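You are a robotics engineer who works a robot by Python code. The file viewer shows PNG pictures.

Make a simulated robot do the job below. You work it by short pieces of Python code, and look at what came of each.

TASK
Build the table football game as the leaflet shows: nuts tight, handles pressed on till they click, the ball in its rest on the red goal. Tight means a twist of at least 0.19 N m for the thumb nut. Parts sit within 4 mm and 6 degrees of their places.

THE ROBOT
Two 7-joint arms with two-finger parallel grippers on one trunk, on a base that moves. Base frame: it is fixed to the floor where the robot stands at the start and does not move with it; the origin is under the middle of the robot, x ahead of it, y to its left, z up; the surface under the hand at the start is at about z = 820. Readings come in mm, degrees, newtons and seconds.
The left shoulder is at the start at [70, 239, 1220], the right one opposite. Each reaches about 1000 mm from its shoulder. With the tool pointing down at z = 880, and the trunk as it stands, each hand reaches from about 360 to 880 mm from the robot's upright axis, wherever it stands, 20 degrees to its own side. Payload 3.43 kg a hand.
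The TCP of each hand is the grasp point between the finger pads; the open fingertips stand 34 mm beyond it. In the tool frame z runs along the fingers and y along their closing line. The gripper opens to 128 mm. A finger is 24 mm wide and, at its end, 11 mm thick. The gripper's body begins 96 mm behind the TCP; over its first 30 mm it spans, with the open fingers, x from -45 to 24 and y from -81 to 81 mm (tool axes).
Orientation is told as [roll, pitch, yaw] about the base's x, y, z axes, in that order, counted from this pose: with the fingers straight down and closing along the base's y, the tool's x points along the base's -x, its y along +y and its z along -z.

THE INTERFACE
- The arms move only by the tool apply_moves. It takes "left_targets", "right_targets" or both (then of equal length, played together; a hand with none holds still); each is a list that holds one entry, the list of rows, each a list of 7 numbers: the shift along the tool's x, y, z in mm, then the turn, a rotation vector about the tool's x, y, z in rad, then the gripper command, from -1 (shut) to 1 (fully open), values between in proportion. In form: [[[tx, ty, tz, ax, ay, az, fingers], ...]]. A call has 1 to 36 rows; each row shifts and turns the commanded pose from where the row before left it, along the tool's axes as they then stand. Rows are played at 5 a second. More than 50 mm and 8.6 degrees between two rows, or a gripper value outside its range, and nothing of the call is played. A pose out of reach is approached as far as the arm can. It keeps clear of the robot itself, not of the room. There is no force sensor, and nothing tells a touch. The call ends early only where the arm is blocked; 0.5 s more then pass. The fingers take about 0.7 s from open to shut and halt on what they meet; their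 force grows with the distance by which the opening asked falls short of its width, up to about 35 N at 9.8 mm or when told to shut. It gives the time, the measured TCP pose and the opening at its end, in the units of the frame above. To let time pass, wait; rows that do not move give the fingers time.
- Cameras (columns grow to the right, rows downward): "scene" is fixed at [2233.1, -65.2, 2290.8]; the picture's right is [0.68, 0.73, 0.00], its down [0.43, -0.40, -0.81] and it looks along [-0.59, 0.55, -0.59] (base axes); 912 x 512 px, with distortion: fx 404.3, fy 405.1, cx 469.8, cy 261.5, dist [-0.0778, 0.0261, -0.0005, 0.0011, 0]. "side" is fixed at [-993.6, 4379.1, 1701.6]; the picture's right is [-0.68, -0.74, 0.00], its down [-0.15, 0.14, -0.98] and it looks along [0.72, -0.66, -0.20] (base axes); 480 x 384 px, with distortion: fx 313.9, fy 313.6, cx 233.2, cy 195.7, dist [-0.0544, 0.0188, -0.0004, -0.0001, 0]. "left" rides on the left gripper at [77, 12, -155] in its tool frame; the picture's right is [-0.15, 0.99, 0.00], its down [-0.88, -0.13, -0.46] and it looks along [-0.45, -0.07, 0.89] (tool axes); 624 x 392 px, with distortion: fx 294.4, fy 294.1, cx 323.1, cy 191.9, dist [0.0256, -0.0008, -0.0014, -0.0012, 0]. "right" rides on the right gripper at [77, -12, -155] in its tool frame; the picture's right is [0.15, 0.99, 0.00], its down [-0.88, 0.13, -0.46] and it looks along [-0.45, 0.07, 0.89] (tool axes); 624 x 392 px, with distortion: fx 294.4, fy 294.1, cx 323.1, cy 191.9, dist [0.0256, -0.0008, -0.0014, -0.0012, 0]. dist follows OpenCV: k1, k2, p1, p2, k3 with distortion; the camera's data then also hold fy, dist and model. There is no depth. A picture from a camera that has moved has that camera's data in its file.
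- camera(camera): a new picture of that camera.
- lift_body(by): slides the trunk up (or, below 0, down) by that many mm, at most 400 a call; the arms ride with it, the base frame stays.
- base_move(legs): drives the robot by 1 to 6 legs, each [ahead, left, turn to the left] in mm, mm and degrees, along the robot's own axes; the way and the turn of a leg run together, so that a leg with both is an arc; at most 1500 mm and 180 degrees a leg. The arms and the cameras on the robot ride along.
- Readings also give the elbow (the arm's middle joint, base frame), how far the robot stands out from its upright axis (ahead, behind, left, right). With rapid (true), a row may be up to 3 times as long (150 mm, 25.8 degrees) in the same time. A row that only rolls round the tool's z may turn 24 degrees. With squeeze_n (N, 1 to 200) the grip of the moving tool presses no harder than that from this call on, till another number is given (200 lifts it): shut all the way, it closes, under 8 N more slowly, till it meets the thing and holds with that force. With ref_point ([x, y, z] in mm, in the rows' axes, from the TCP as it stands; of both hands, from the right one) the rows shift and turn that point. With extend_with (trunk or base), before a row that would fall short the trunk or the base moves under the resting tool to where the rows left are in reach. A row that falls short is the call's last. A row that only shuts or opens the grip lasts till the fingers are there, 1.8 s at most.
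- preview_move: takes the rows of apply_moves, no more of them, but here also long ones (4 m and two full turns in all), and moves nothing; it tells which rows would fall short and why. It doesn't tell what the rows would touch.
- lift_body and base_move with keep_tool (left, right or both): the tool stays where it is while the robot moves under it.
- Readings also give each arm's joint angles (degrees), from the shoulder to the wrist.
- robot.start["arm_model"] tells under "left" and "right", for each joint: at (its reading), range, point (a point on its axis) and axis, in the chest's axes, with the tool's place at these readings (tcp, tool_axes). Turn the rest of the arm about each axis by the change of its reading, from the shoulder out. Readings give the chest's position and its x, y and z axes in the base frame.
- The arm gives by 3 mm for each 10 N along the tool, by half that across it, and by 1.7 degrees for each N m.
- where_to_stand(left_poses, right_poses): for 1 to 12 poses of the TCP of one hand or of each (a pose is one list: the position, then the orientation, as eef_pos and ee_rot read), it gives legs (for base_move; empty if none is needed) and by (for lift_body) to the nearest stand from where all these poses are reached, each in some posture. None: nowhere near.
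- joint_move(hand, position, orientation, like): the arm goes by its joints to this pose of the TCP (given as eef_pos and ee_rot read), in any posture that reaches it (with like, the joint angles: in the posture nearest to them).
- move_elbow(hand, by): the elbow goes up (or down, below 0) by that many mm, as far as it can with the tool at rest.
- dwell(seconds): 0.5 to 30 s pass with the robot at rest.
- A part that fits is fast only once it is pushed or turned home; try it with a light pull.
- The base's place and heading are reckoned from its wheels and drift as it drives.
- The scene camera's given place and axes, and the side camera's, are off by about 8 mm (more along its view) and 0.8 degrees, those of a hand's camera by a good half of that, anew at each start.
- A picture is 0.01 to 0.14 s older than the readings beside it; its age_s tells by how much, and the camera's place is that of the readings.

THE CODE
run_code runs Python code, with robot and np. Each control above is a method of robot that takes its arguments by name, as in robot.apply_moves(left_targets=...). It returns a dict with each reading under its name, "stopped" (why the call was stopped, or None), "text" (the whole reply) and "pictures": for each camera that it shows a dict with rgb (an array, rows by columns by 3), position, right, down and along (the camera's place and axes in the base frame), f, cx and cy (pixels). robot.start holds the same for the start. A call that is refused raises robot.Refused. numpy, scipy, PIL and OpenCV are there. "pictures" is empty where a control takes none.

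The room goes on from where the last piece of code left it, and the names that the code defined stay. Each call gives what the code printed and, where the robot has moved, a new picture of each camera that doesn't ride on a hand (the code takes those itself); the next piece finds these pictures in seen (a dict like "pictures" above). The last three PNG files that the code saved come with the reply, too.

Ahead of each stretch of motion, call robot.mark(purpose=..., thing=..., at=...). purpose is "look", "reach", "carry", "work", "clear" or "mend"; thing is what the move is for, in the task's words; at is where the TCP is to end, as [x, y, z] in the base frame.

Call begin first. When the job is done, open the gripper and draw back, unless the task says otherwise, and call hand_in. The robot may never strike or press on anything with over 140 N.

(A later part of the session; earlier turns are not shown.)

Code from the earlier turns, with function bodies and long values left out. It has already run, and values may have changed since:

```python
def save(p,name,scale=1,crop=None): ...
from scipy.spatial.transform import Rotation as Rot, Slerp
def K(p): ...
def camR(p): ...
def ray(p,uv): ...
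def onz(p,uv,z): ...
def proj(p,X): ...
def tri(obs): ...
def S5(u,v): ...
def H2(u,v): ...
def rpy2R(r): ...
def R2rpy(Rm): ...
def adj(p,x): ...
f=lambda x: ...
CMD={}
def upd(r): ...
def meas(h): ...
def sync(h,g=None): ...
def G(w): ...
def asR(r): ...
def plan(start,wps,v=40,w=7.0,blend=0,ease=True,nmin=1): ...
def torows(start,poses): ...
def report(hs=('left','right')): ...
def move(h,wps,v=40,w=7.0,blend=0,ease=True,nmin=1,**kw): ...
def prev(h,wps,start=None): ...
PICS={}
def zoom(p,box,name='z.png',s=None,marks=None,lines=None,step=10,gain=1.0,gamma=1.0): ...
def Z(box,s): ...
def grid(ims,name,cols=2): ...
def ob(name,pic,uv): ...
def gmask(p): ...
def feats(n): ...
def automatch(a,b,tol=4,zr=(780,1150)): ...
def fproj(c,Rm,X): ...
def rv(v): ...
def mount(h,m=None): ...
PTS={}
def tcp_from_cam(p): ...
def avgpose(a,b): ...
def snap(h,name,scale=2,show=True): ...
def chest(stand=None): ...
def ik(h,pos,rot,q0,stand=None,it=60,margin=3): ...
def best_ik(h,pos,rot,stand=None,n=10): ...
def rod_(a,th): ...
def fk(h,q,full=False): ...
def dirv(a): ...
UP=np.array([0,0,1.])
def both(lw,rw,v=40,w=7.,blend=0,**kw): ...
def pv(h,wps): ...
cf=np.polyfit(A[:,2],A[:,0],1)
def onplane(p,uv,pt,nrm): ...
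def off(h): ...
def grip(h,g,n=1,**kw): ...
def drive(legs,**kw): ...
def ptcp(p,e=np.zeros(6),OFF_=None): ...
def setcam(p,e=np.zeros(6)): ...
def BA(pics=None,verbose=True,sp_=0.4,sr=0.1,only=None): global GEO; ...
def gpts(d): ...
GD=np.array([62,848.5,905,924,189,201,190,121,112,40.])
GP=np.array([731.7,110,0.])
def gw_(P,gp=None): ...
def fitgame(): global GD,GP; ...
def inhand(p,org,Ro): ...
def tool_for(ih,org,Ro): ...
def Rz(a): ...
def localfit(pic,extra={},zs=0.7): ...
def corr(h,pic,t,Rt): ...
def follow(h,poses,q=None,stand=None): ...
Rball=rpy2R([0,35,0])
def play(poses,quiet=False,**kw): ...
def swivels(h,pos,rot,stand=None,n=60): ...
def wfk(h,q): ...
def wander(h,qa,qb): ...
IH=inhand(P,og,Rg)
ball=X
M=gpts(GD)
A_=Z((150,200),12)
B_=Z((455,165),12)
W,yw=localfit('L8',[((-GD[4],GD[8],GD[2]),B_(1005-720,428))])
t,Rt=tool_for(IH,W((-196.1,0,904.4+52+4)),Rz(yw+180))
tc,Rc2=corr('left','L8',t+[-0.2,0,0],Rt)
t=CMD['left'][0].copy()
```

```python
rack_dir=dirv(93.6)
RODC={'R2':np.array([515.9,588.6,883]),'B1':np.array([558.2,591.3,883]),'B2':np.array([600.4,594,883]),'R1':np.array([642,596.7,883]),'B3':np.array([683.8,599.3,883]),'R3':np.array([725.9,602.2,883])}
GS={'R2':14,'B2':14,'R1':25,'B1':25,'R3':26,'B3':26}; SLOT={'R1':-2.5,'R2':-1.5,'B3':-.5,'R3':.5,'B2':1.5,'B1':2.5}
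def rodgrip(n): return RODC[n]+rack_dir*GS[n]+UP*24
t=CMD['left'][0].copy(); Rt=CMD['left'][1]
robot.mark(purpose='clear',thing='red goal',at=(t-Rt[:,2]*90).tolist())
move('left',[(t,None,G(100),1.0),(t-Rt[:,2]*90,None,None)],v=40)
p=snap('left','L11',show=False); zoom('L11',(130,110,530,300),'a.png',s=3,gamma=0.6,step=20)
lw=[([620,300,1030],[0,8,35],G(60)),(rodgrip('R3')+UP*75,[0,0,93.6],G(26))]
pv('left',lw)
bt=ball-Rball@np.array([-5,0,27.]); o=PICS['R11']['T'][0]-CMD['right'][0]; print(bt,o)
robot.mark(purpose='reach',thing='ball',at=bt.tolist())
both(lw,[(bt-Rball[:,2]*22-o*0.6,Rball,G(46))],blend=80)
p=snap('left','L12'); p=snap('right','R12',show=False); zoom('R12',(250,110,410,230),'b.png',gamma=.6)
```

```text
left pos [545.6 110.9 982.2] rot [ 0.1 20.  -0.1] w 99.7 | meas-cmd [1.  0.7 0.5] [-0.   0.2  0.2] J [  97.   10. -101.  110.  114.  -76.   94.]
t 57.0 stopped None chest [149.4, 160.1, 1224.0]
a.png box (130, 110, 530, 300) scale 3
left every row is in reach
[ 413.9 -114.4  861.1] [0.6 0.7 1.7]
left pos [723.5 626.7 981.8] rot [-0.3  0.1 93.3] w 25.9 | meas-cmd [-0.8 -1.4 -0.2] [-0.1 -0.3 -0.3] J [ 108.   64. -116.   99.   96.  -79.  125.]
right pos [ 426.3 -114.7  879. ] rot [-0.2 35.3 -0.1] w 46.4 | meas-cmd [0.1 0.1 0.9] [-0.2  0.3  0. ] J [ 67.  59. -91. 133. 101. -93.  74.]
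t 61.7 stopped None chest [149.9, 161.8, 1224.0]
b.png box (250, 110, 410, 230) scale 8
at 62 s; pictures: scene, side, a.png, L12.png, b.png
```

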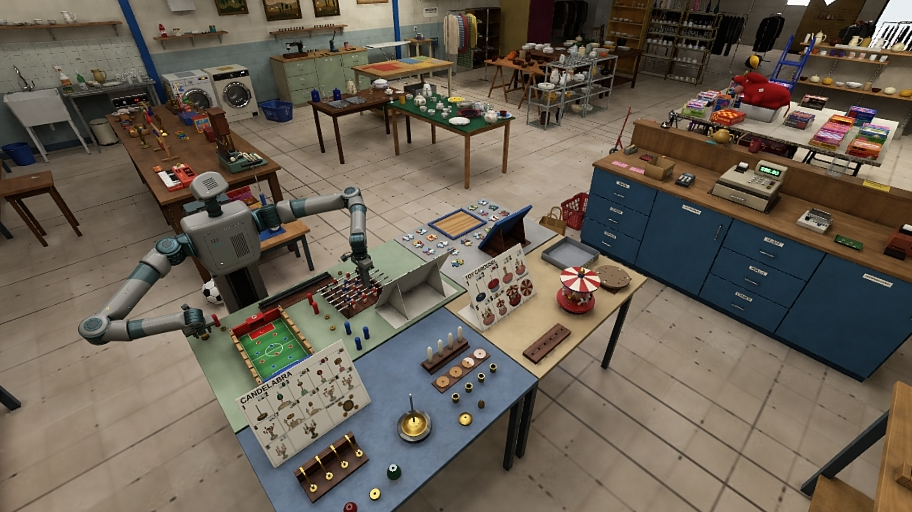

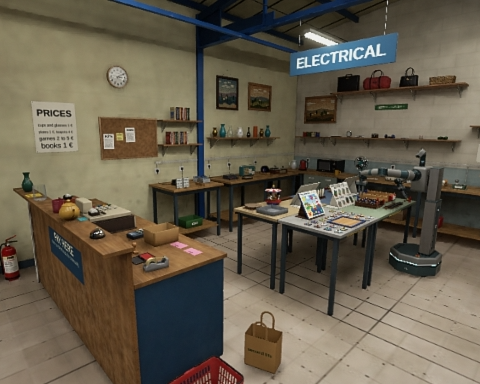

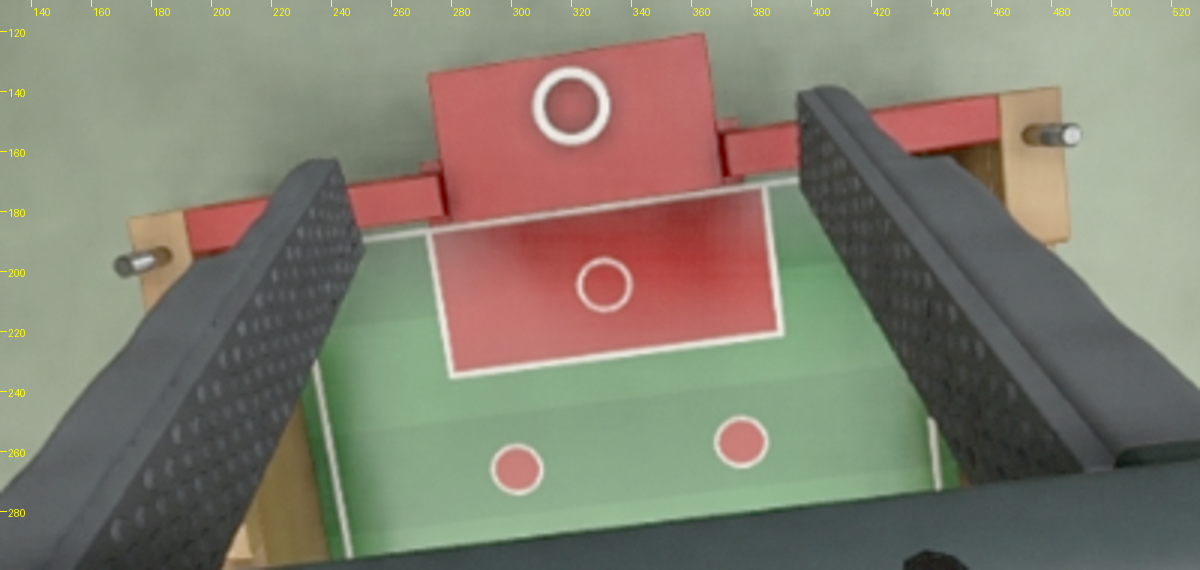

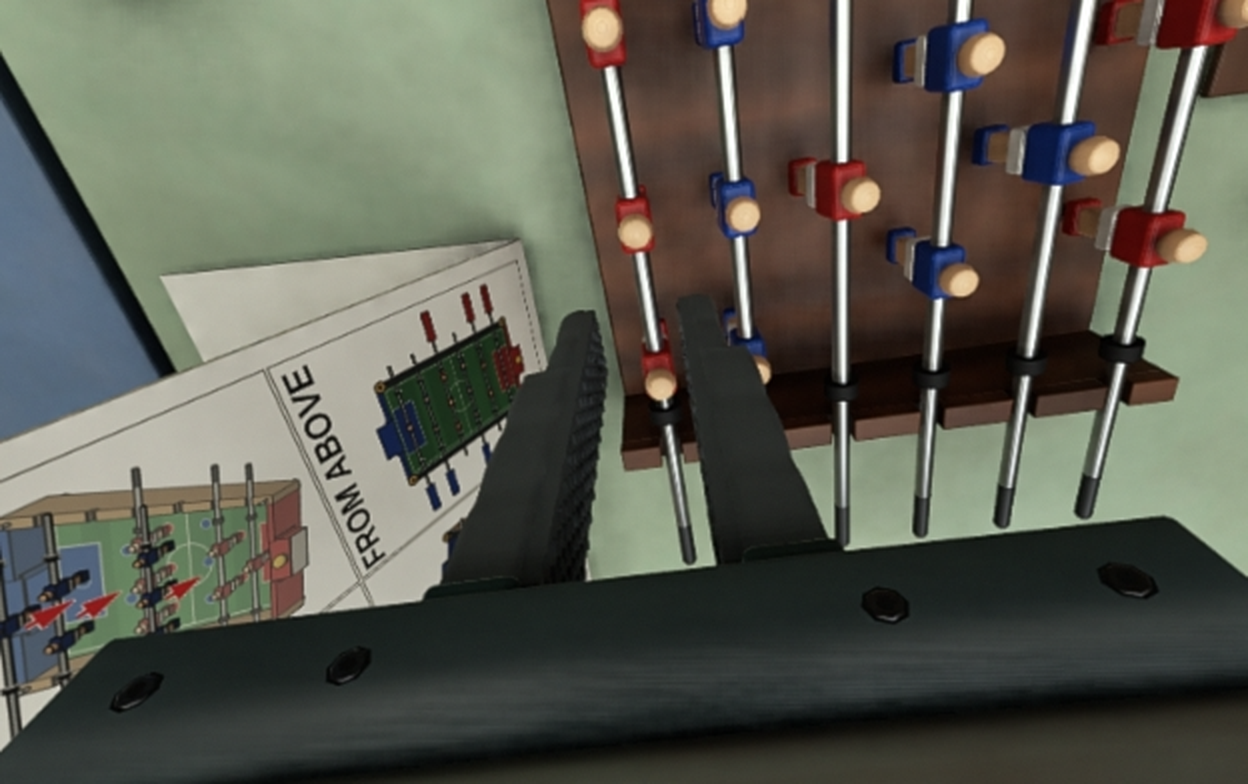

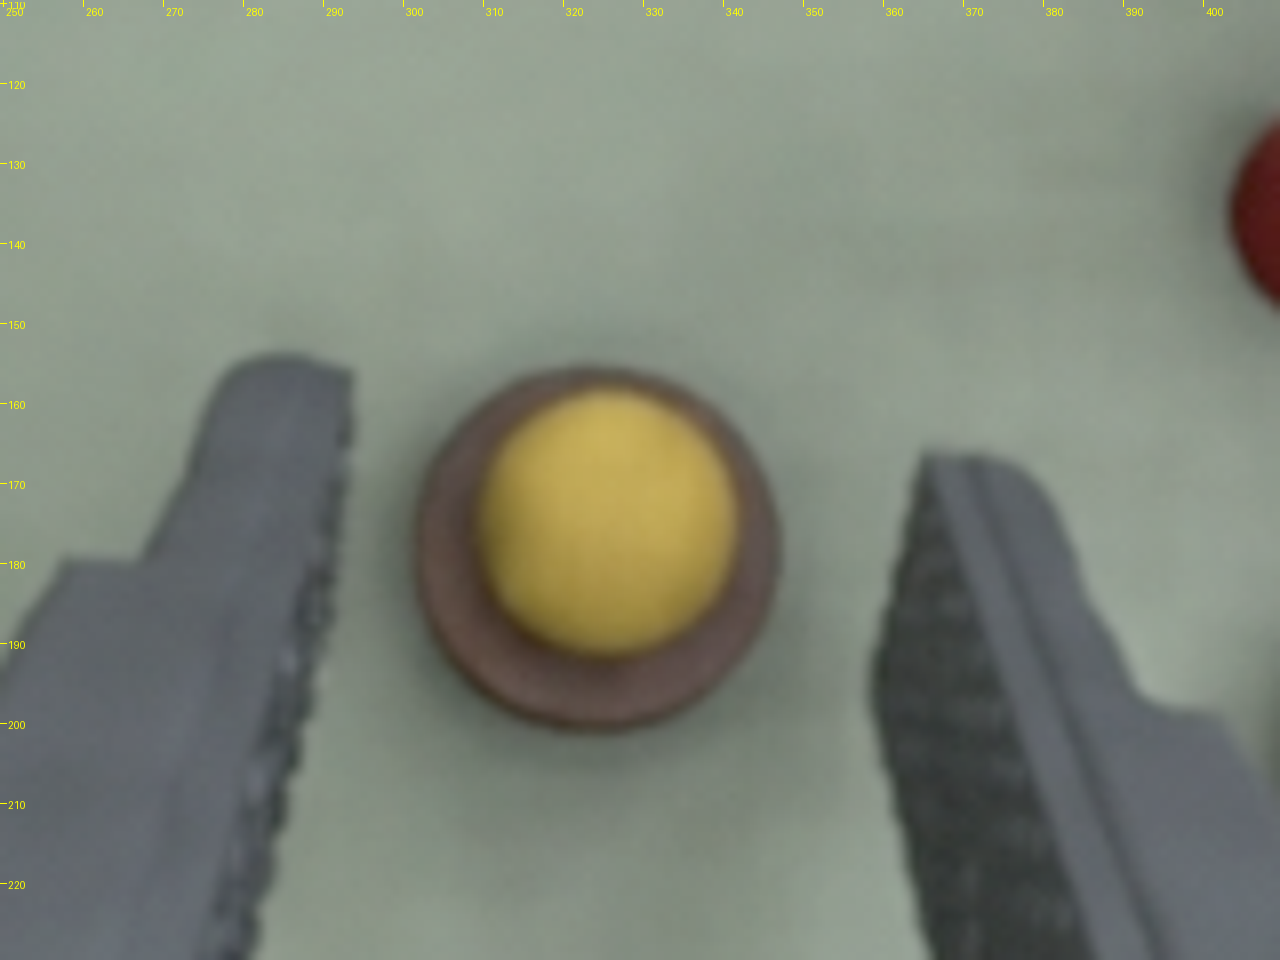

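```python
A_=Z((130,110),3); P=PICS['L11']
ringc=onz(P,A_(571,106),903.5); print('ring',ringc,'goal width at z=899.5',np.linalg.norm(onz(P,A_(428,74),899.5)-onz(P,A_(704,33),899.5)))
for n,a in dict(c_red=(604,285),d2r=(517,469),d2l=(741,442),stud_nr_top=(124,266),stud_nl_top=(1072,135),wall_nr_top=(183,211),wall_nl_top=(998,95)).items(): ob(n,'L11',A_(*a))
W,yw=localfit('L11')
P=PICS['R12']; b2=onz(P,(325.6,174.7),836.1); print(b2,ball,33.5/294.3*np.linalg.norm(b2-P['position']))
bt=b2-Rball@np.array([-5,0,27.]); tc,Rc2=corr('right','R12',bt,Rball)
move('right',[(tc,None)],v=12)
grip('right',G(20.5),n=2)
p=snap('right','R13',show=False); zoom('R13',(250,130,410,250),'a.png',gamma=.6)
```

```text
ring [517.9 111.2 903.5] goal width at z=899.5 77.33680503540474
L11 game offset [1.1, 0.8, -0.01, -0.08] res px [ 0.5  0.   0.4  0.1  0.3  0.2 -0.2  0.1 -0.3  0.  -0.2 -0.   0.  -0.4]
[ 402.8 -115.2  836.1] [ 402.5 -114.4  836.1] 24.904074556746117
right pos [ 415.2 -114.5  862.5] rot [-0.2 35.3 -0.1] w 46.4 | meas-cmd [0.9 0.5 2.3] [-0.2  0.3  0. ] J [ 65.  59. -92. 133.  98. -92.  74.]
t 62.6 stopped None chest [149.8, 161.8, 1224.0]
right pos [ 414.8 -114.3  862.5] rot [-0.2 35.5 -0.2] w 22.8 | meas-cmd [0.5 0.7 2.3] [-0.2  0.5 -0.1] J [ 64.  59. -92. 133.  98. -92.  74.]
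t 63.5 stopped None chest [149.8, 161.8, 1224.0]
a.png box (250, 130, 410, 250) scale 8
at 63 s; pictures: scene, side, a.png
```

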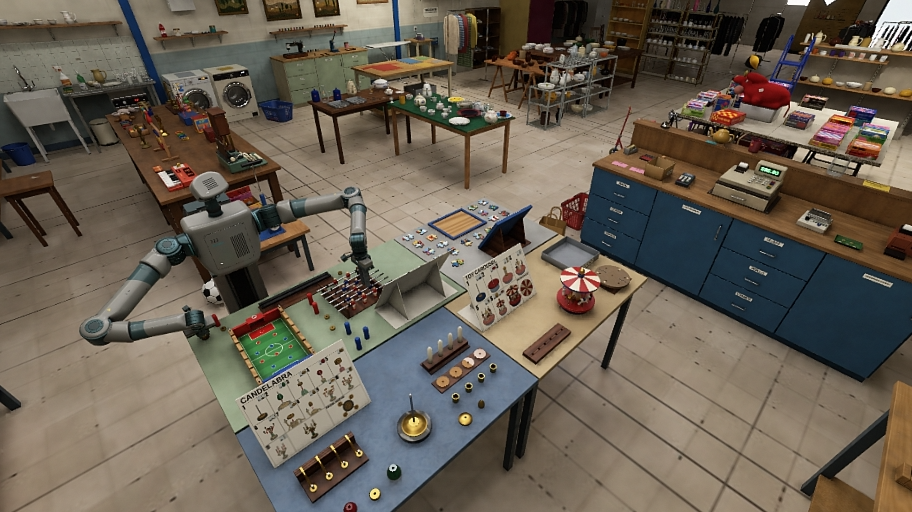

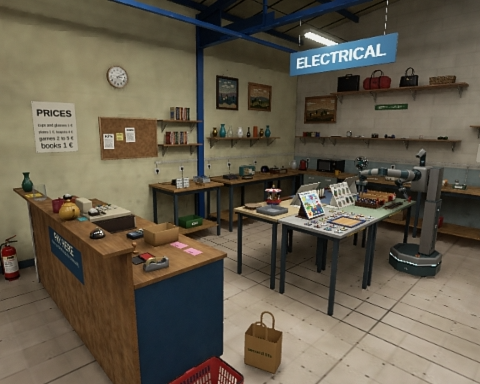

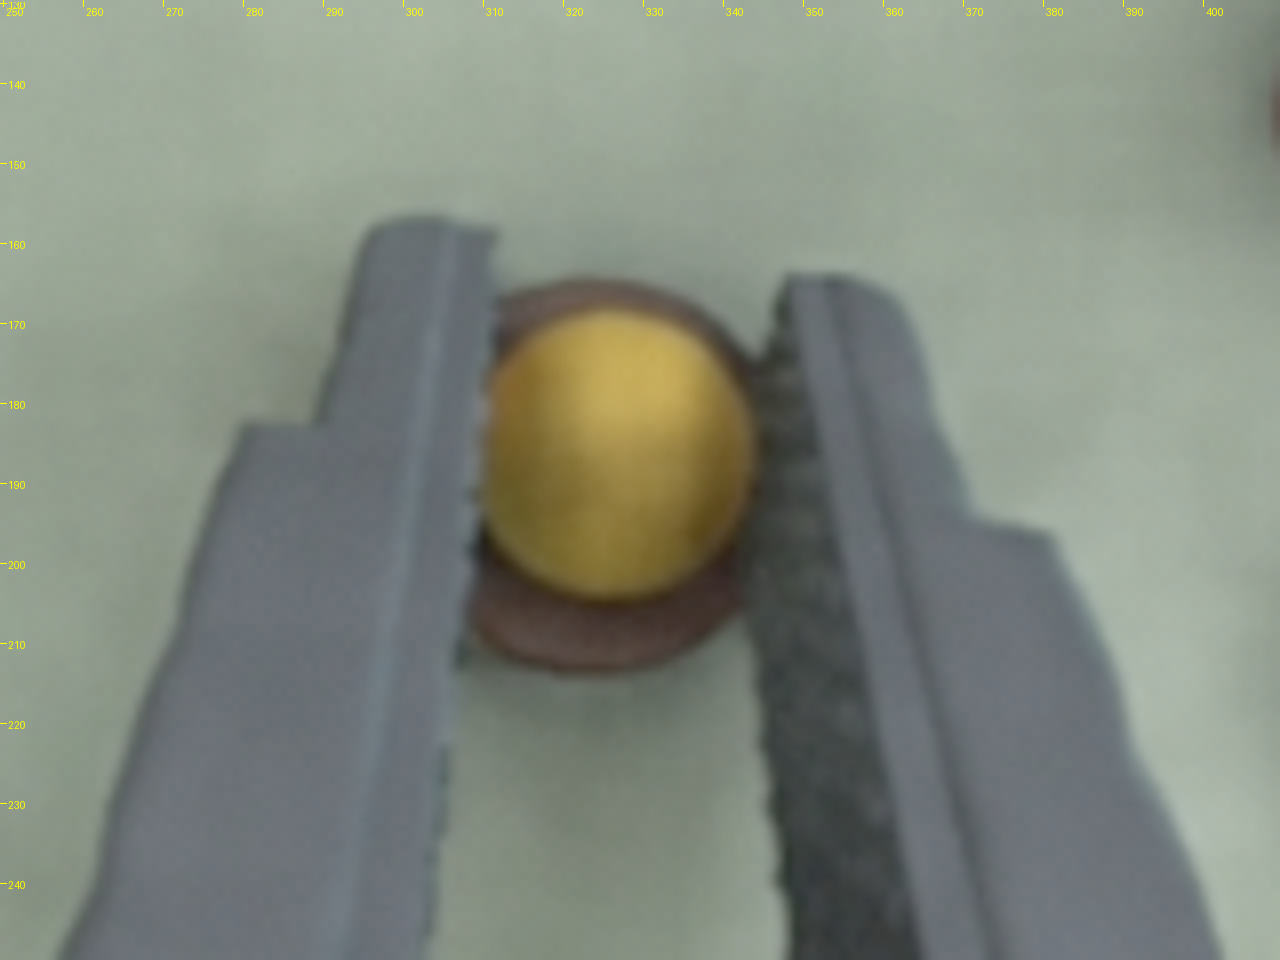

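```python
P=PICS['R13']; bb=onz(P,Z((250,130),8)(613,453),836.1); t0,Rt0=P['T']; bh=Rt0.T@(bb-t0); print(bh)
ringc=np.array([517.3,110.8,912.9]); Rp=rpy2R([0,18,0]); tb=ringc-Rp@bh
robot.mark(purpose='carry',thing='ball',at=tb.tolist())
p0=CMD['right'][0].copy(); wps=[(p0+[25,0,125],None),(tb+[0,-25,60],Rp),(tb+UP*14,Rp,None,20)]
pv('right',wps)
move('right',wps,blend=50)
p=snap('right','R14',show=False); zoom('R14',(150,110,520,280),'a.png',s=4,gamma=.6,marks=[gw_(M[k]) for k in M]+[ringc-UP*9.9,ringc+[-15,39.2,-13.9],ringc+[-15,-39.2,-13.9]],step=20)
```

```text
[-5.5  0.2 28.2]
right every row is in reach
right pos [521.8 110.1 957.7] rot [-0.3 18.2  0. ] w 22.8 | meas-cmd [ 1.  -0.5  2.3] [-0.3  0.2  0.1] J [ 82.  24. -87. 125. 101. -91. 100.]
t 67.2 stopped None chest [151.4, 162.8, 1220.3]
a.png box (150, 110, 520, 280) scale 4
at 67 s; pictures: scene, side, a.png
```

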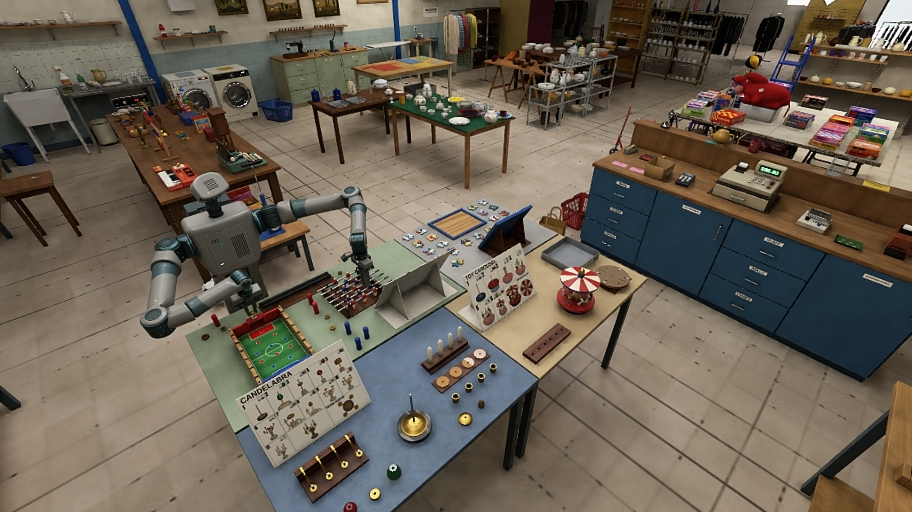

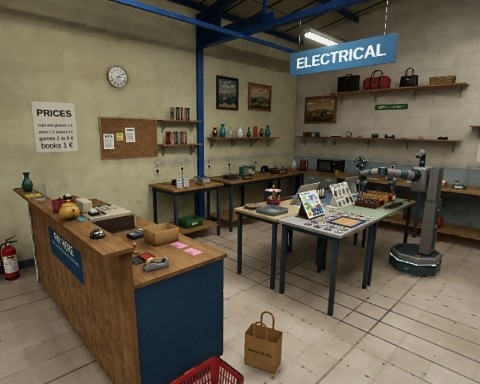

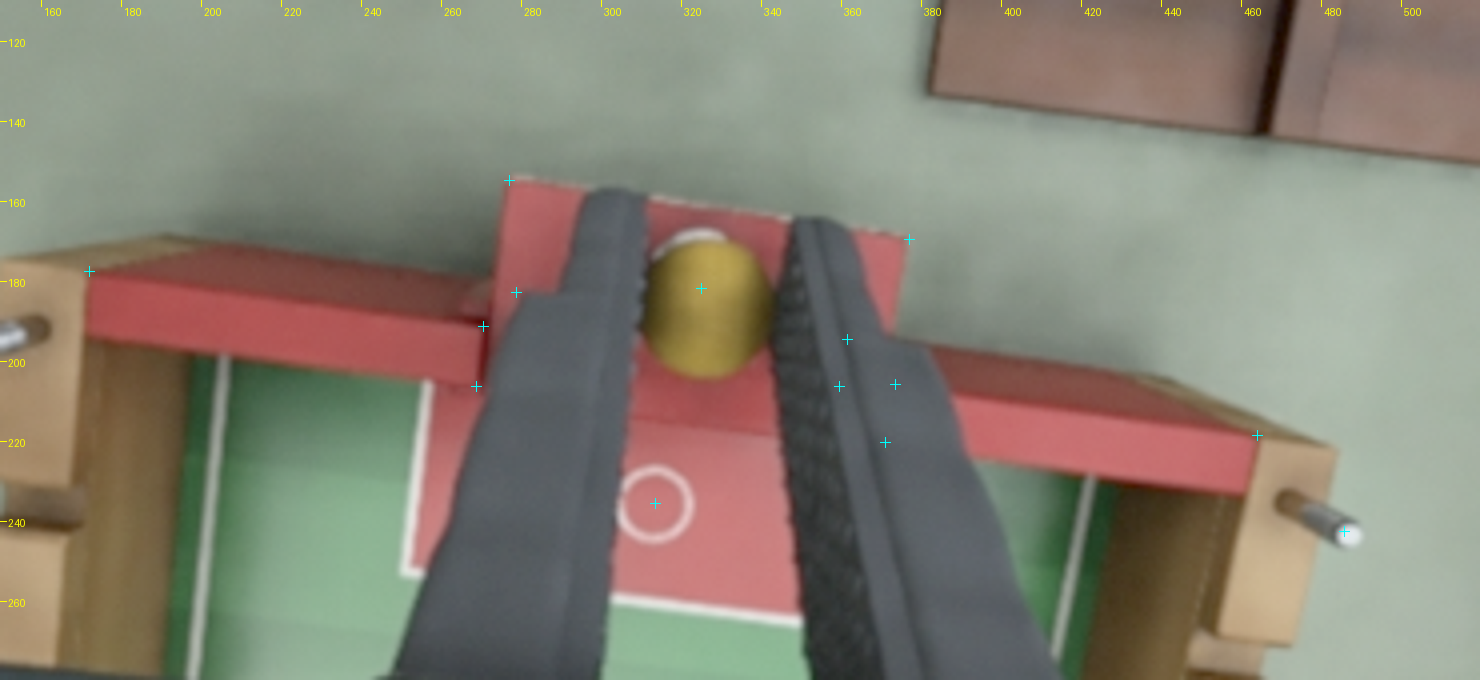

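```python
tc,Rc2=corr('right','R14',tb+[-0.3,0,0],Rp)
move('right',[(tc,None)],v=6)
robot.mark(purpose='clear',thing='ball',at=[600,-240,1040])
move('right',[(tc,None,G(28),1)],nmin=2,ease=False,quiet=True)
move('right',[(tc,None,G(40)),(tc-Rp[:,2]*70,None,None)],v=30)
p=snap('right','R15',show=False); zoom('R15',(220,90,440,220),'a.png',s=6,gamma=.6,marks=[ringc],step=20)
# rack refinement from the left hand's hover picture
P=PICS['L12']
for n,uv in dict(hR3a=(601,29),hR3b=(635,231),hR3c=(660,384),hB3b=(741,214),hR1=(861,195),hB2a=(982,53),hB2b=(959,281),hB1=(1094,155),hR2b=(1183,245)).items(): print(n,onz(P,H2(*uv),900.3),PTS[n])
for n,uv in dict(R3a=(613,80),R3b=(689,560),B3a=(726,60),R1a=(842,20),R1b=(843,540),B2a=(955,110),B2b=(921,532),B1a=(1083,20),B1b=(1002,524),R2a=(1193,60),R2b=(1085,513)).items(): print(n,onz(P,H2(*uv),883))
```

```text
right pos [520.4 110.9 940.8] rot [-0.4 18.2  0. ] w 22.8 | meas-cmd [0.1 0.2 1.8] [-0.4  0.2  0.1] J [ 80.  24. -88. 124.  99. -90. 100.]
t 68.5 stopped None chest [151.4, 162.8, 1220.3]
right pos [ 543.3  111.5 1006.8] rot [-0.1 18.   0.2] w 40.1 | meas-cmd [1.4 0.8 1.2] [-0.1 -0.   0.2] J [ 86.  24. -83. 121. 107. -94.  98.]
t 70.3 stopped None chest [151.4, 162.8, 1220.3]
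a.png box (220, 90, 440, 220) scale 6
hR3a [728.9 535.1 900.3] [729.5 534.2 900.9]
hR3b [724.2 602.3 900.3] [726.8 602.1 899.9]
hR3c [719.7 669.9 900.3] [721.7 669.7 900.5]
hB3b [683.  599.5 900.3] [684.  599.4 900.4]
hR1 [637.8 596.8 900.3] [639.9 596.3 898.6]
hB2a [601.  554.1 900.3] [602.7 554.1 899.7]
hB2b [595.9 634.3 900.3] [597.5 634.2 899.9]
hB1 [555.  590.9 900.3] [555.3 591.3 899.1]
hR2b [512.6 628.  900.3] [513.1 628.5 900.6]
R3a [727.4 550.2 883. ]
R3b [712.6 791.1 883. ]
B3a [685.3 547.5 883. ]
R1a [643.8 539.  883. ]
R1b [627.5 784.1 883. ]
B2a [599.2 572.3 883. ]
B2b [585.8 782.1 883. ]
B1a [559.  547.7 883. ]
B1b [543.5 780.2 883. ]
R2a [516.5 564.6 883. ]
R2b [501.7 776.2 883. ]
at 70 s; pictures: scene, side, a.png
```

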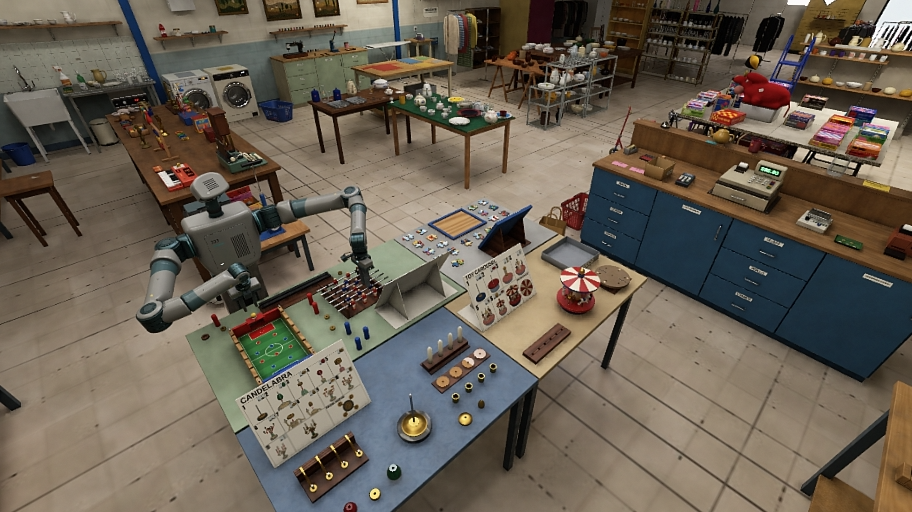

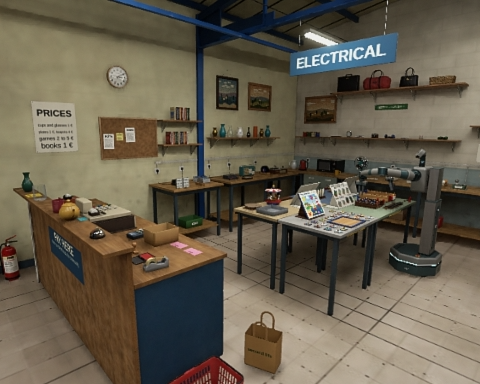

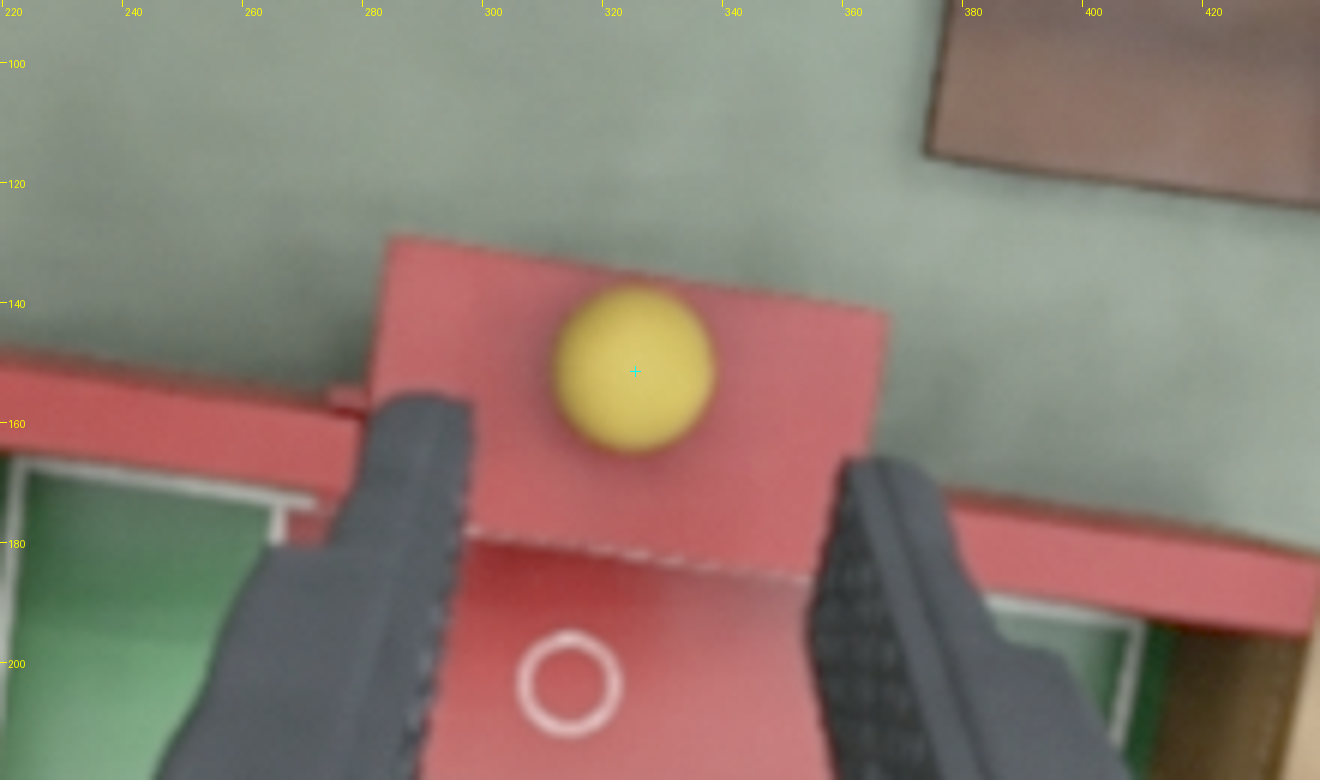

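```python
for n,x in dict(R3=724.4,B3=682.4,R1=640.3,B2=598.3,B1=556.4,R2=514.6).items(): RODC[n][0]=x
robot.mark(purpose='reach',thing='red rod with three men',at=rodgrip('R3').tolist())
tc,Rc2=corr('left','L12',rodgrip('R3'),rpy2R([0,0,93.6]))
move('right',[([620,-60,1050],[0,5,35],G(80)),([720,-215,1020],[0,-15,90],1.0)],blend=60)
tc=(tc+rodgrip('R3'))/2
move('left',[(tc,Rc2)],v=25)
grip('left',-1)
p=snap('left','L13'); p=snap('right','R16')
```

```text
right pos [ 721.1 -214.5 1020.6] rot [  0.1 -14.8  90.1] w 126.1 | meas-cmd [1.1 0.5 0.6] [-0.2  0.1  0.1] J [ 84.  64. -76. 102. 101. -89. -52.]
t 74.5 stopped None chest [150.4, 161.0, 1216.8]
left pos [722.1 627.5 907. ] rot [ 0.3 -0.3 93.9] w 25.9 | meas-cmd [-1.  -1.7 -0.1] [0.2 0.  0.1] J [ 103.   63. -119.   98.   93.  -72.  126.]
t 75.8 stopped None chest [150.5, 161.0, 1216.8]
left pos [722.3 627.1 907.1] rot [ 0.3 -0.3 93.9] w 6.7 | meas-cmd [-0.8 -2.1 -0. ] [0.2 0.  0.1] J [ 103.   63. -120.   98.   93.  -72.  126.]
t 76.3 stopped None chest [150.3, 160.9, 1216.8]
at 76 s; pictures: scene, side, L13.png, R16.png
```

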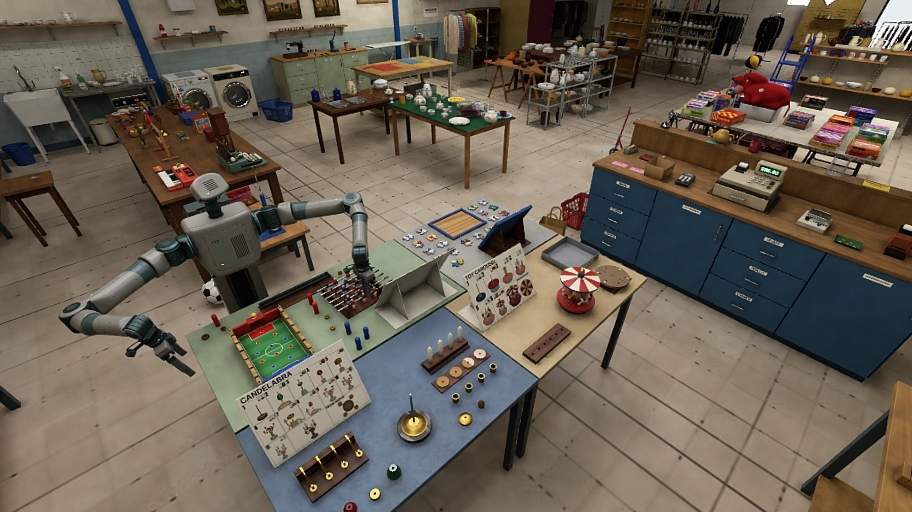

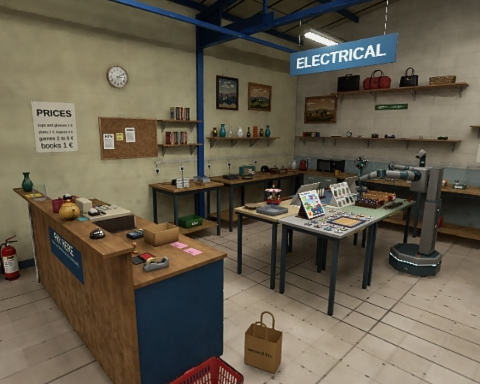

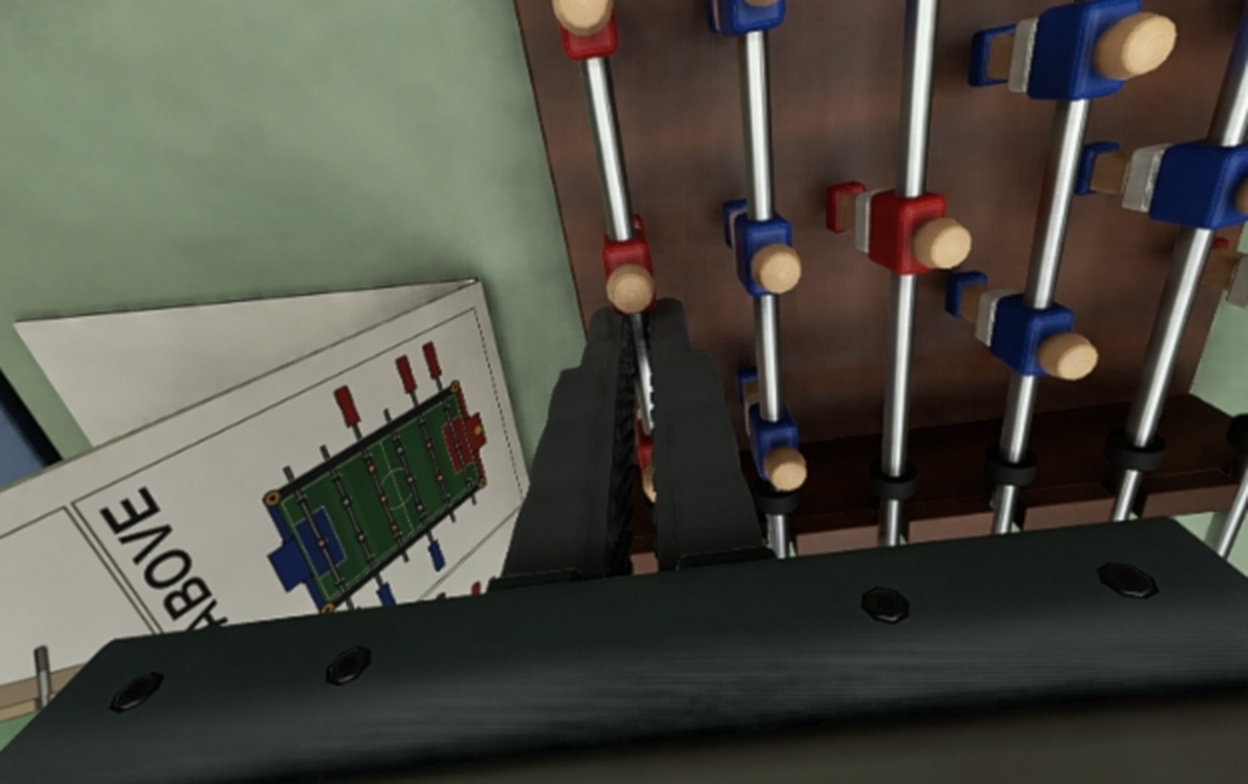

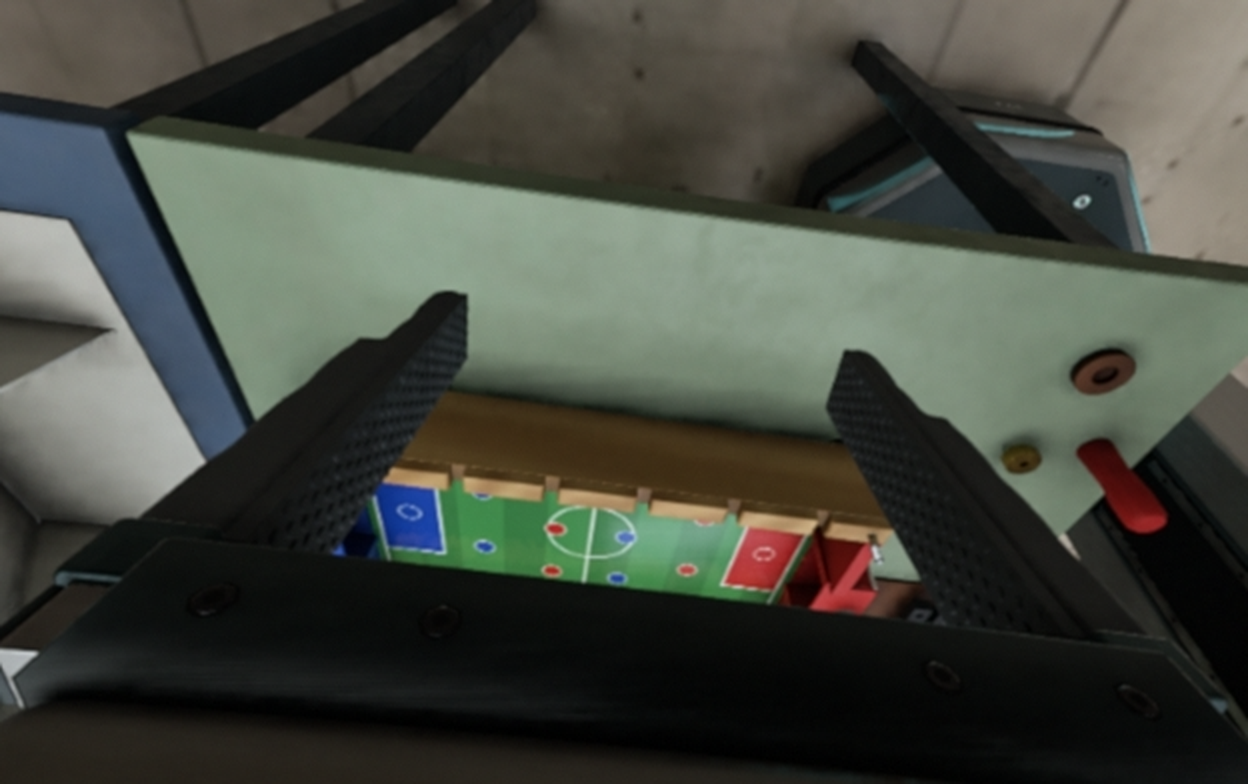

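```python
def rod_inhand(pic,head_uv,soff,n):
    P=PICS[pic]; t0,Rt0=P['T']; hd=onz(P,head_uv,900.3); c=hd-rack_dir*soff; c[2]=883
    ch=Rt0.T@(c-t0); ch[1]=0
    sgn=np.sign((Rt0.T@rack_dir)[0]); ax=Rt0.T@rack_dir; ax[1]=0; ax/=np.linalg.norm(ax)
    print(n,'centre in hand',ch,'axis',ax.round(4).tolist()); return ch,ax
def rod_target(n,ch,ax,z,W=gw_,yw=None,tilt=0):
    yw=GP[2] if yw is None else yw
    d=dirv(yw+(-90 if n[0]=='R' else 90))
    Rt=rpy2R([0,0,yw-90]); a=Rt@ax; 
    Rt=Rot.from_rotvec(np.cross(a,d)).as_matrix()@Rt
    if tilt: Rt=rod_(dirv(yw+90),np.radians(tilt))@Rt
    return W((SLOT[n]*GD[0],0,z))-Rt@ch,Rt
def rod_clear(poses,ch,ax):
    m=[1e9]*3
    for p,Rm,_ in poses:
        for s in np.linspace(-155,190,12):
            e=p+Rm@(ch+ax*s)
            q=np.array([np.polyval(cf,min(e[2],1090)),np.clip(e[1],615,1040),min(e[2],1090)]); m[0]=min(m[0],np.linalg.norm(e-q)*0.88)
            m[1]=min(m[1],e[0]); m[2]=min(m[2],np.linalg.norm((e-CMD['right'][0])[:2]))
    print('clear: leaflet %d, min x %d, right hand %d'%tuple(m))
ch,ax=rod_inhand('L13',H2(630,288),0,'R3')
t,Rt=rod_target('R3',ch,ax,904.4+4+12); print(t,R2rpy(Rt))
p0=CMD['left'][0].copy()
wps=[(p0+UP*115,None),([700,440,1030],[0,0,65]),([735,200,1025],[0,0,-45]),(t+UP*70,Rt),(t,Rt,None,25)]
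ps=plan(CMD['left'],wps,40,8,50); print(len(ps)); rod_clear(ps,ch,ax); pv('left',wps)
```

```text
R3 centre in hand [25.1  0.  23.9] axis [-1.0, 0.0, 0.0043]
[763.2  85.3 944.4] [  0.   -0.2 -90.1]
32
clear: leaflet 97, min x 539, right hand 141
left every row is in reach
at 76 s; pictures: scene, side
```

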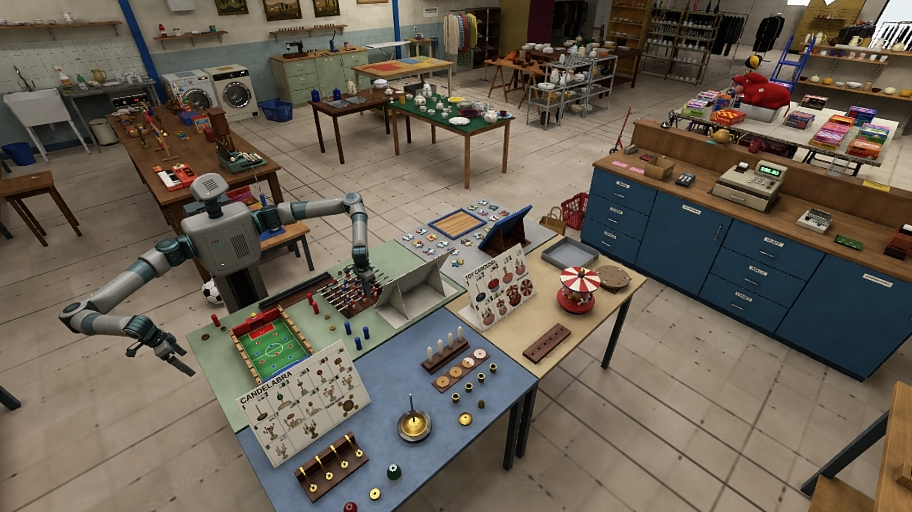

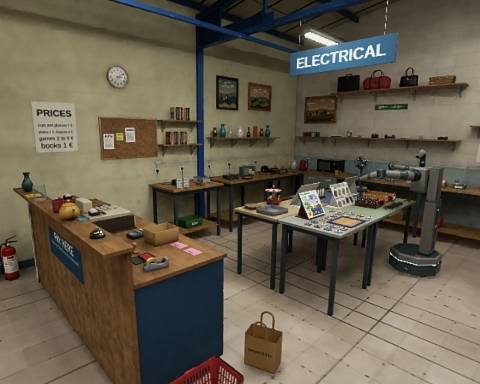

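```python
robot.mark(purpose='carry',thing='red rod with three men',at=(t-UP*21).tolist())
play({'left':ps})
def slotlines(n,z): 
    x=SLOT[n]*GD[0]; return [gw_([(x,-190,z),(x,190,z)])]
def heldrod(pic,ch,ax):
    t0,Rt0=PICS[pic]['T']; return np.array([t0+Rt0@(ch+ax*s) for s in(-154,189)])
p=snap('left','L14',show=False); p=snap('right','R17',show=False)
hr=heldrod('L14',ch,ax); print(hr)
zoom('L14',(120,0,520,300),'a.png',s=3,gamma=.7,marks=[gw_(M[k]) for k in M],lines=[hr],step=20)
zoom('R17',(200,180,400,310),'b.png',s=6,gamma=.7,marks=[gw_(M[k]) for k in M]+[gw_((k*GD[0],y,GD[2])) for k in SLOT.values() for y in(-113,-129)]+[hr[1]],step=20)
```

```text
left pos [763.9  85.5 944.8] rot [ -0.2  -0.2 -90.2] w 6.7 | meas-cmd [0.7 0.2 0.4] [ 0.   0.2 -0.1] J [  94.    4. -102.   81.   96.  -79.  -15.]
t 84.0 stopped None chest [151.3, 157.8, 1220.9]
[[765.4 264.3 920.9]
 [764.  -78.7 920.7]]
a.png box (120, 0, 520, 300) scale 3
b.png box (200, 180, 400, 310) scale 6
at 84 s; pictures: scene, side, a.png, b.png
```

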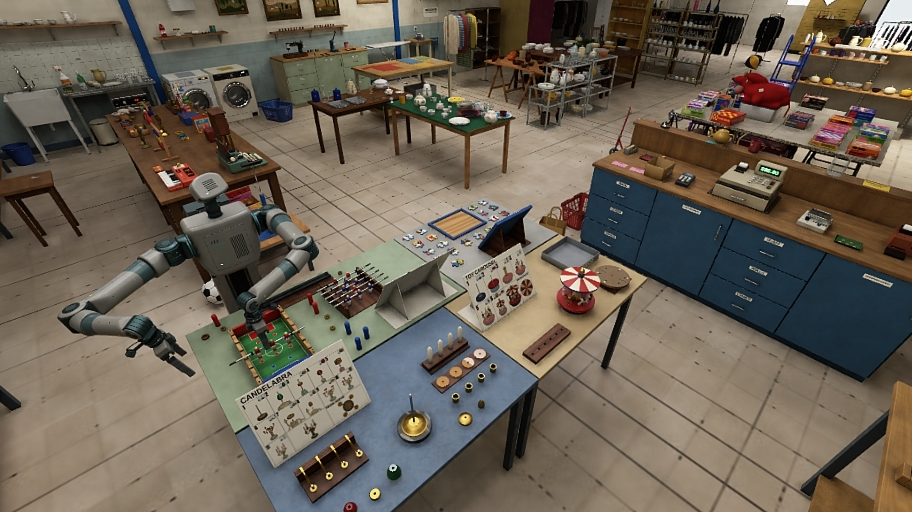

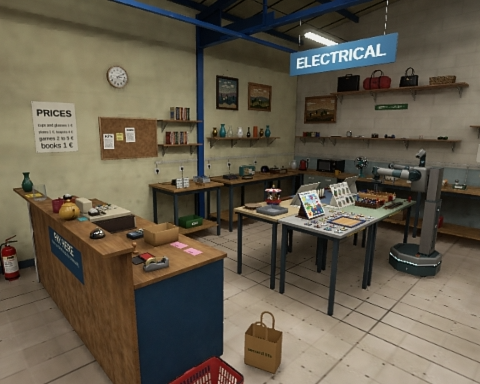

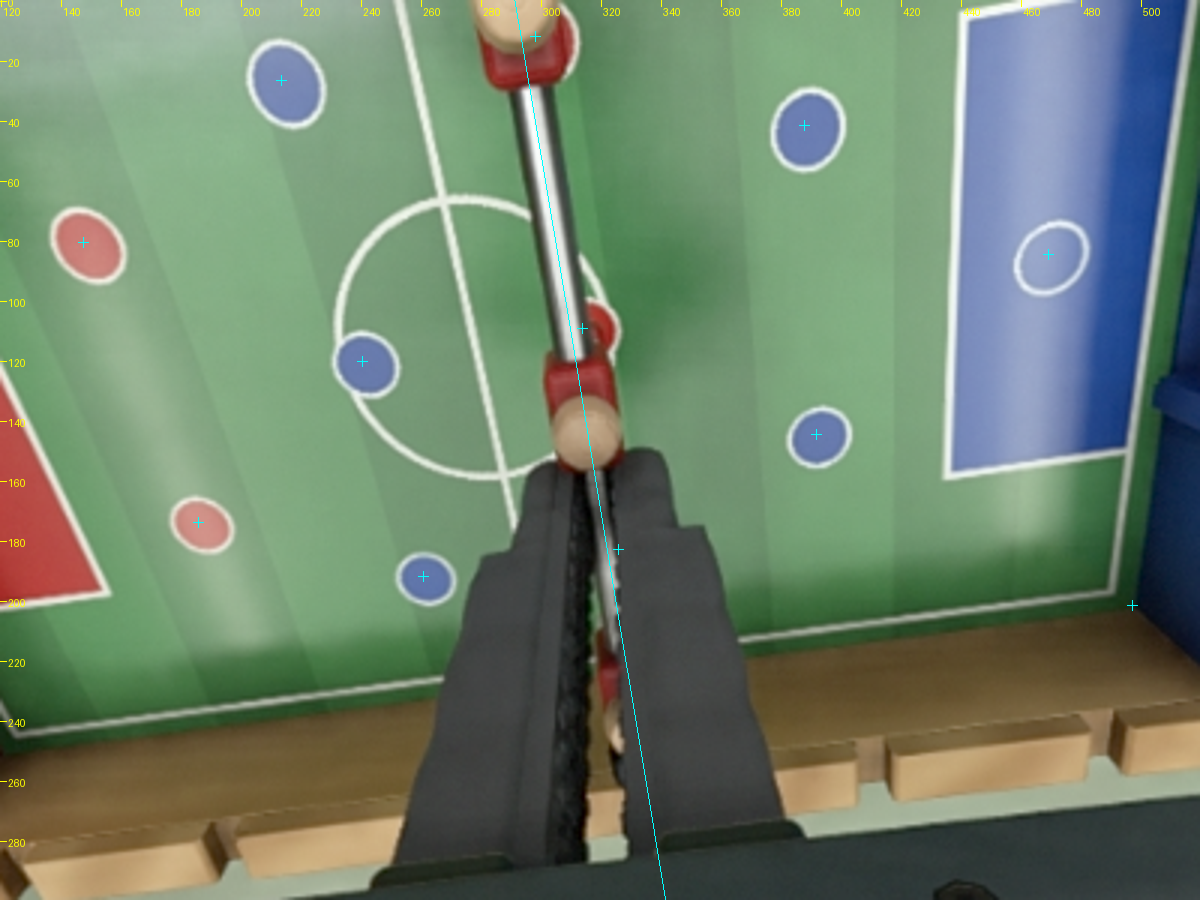

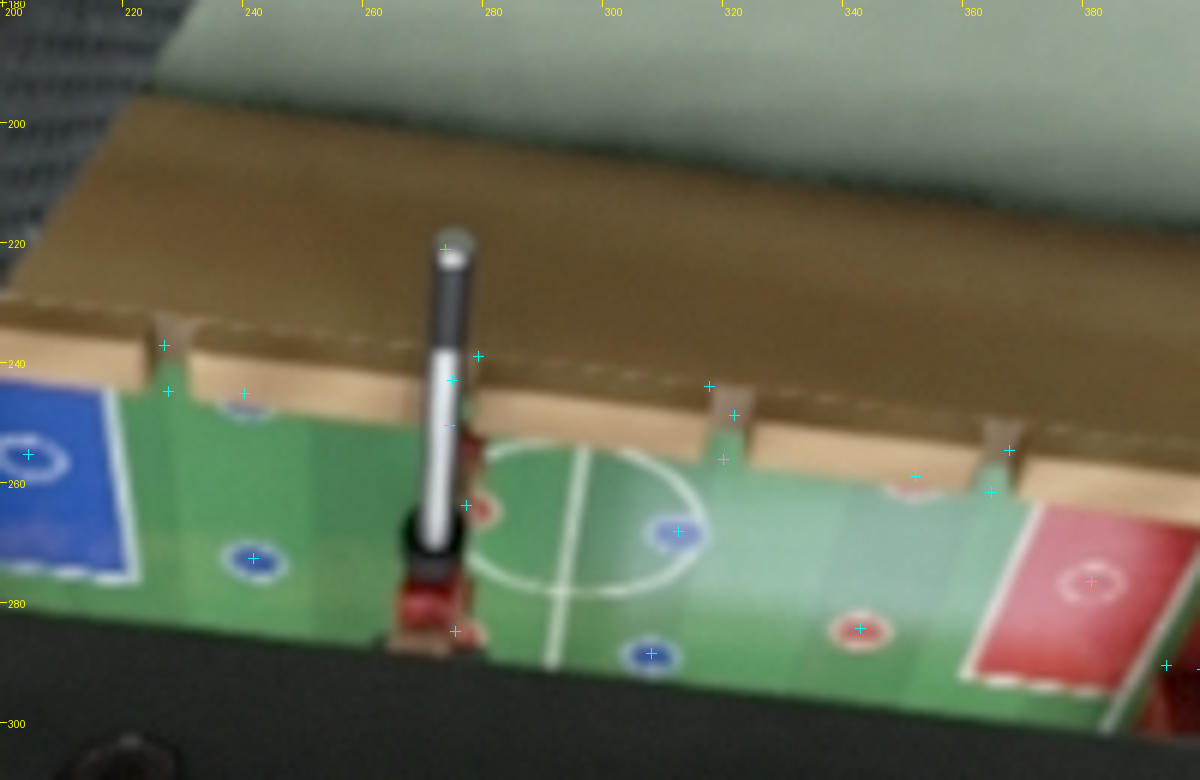

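```python
from scipy import ndimage as ndi
DOTS=['d2l','d2r','b3r','b3m','b3l','r3m','r3l','r3r','b2l','b2r','c_red','c_blue']
def finddots(pic,W=gw_,verbose=False):
    """match the white ring of each pitch dot"""
    p=PICS[pic]; M=gpts(GD); wh=p['rgb'].min(2).astype(float); out={}
    th=np.linspace(0,2*np.pi,48,endpoint=False); C=np.c_[np.cos(th),np.sin(th),0*th]
    for n in DOTS:
        c=W(M[n]); 
        if (c-p['position'])@p['along']<50: continue
        uv=proj(p,c)
        if not(12<uv[0]<612 and 12<uv[1]<380): continue
        r=8.6
        rings=[proj(p,c+C*rr) for rr in(r,r-2.2,r+2.2)]
        def sc_(d):
            v=[ndi.map_coordinates(wh,[g[:,1]+d[1],g[:,0]+d[0]],order=1,mode='nearest') for g in rings]
            return np.minimum(v[0]-v[1],v[0]-v[2])
        ds=[(a,b) for a in np.arange(-4,4.1,.5) for b in np.arange(-4,4.1,.5)]
        d=np.array(max(ds,key=lambda d:np.clip(sc_(d),-20,60).mean()))
        d=np.array(max([d+(a,b) for a in np.arange(-.5,.51,.1) for b in np.arange(-.5,.51,.1)],key=lambda d:np.clip(sc_(d),-20,80).mean()))
        fr=(sc_(d)>8).mean()
        if verbose: print(n,d,fr)
        if fr>0.7: out[n]=uv+d; ob(n,pic,uv+d)
    return out
finddots('L14',verbose=True); W,yw=localfit('L14')
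t,Rt=rod_target('R3',ch,ax,899.4,W,yw); print(t-PICS['L14']['T'][0],yw)
tc,Rc2=corr('left','L14',t,Rt)
move('left',[(tc+UP*14,Rc2,None,5),(tc-UP*1,Rc2,None,5)])
p=snap('right','R18',show=False); p=snap('left','L15',show=False)
zoom('R18',(220,190,340,290),'b.png',s=9,gamma=.7,step=20)
```

```text
d2l [1.5 1. ] 1.0
d2r [1.  0.8] 1.0
b3r [0.9 0.8] 1.0
b3m [1. 1.] 0.9583333333333334
b3l [1.6 1.5] 1.0
r3m [1.7 0.8] 0.375
r3r [ 4.5 -3. ] 0.16666666666666666
b2l [0.7 1.8] 1.0
b2r [0.7 1.1] 1.0
c_red [0.7 0.7] 1.0
c_blue [0.9 1.4] 1.0
L14 game offset [0.63, -1.0, 0.01, -0.09] res px [ 0.5  0.1 -0.2  0.1 -0.  -0.  -0.1  0.   0.1  0.  -0.2 -0.1  0.3 -0.2  0.   0.1 -0.2  0.1]
[ -0.9  -1.  -21.4] -0.21827155093086864
left pos [762.5  83.  925.4] rot [  0.3  -0.3 -90.2] w 6.7 | meas-cmd [ 0.3 -1.3  3.4] [-0.  -0.1 -0.1] J [  92.    4. -102.   81.   94.  -78.  -14.]
t 85.6 stopped None chest [151.1, 157.8, 1221.0]
b.png box (220, 190, 340, 290) scale 9
at 86 s; pictures: scene, side, b.png
```

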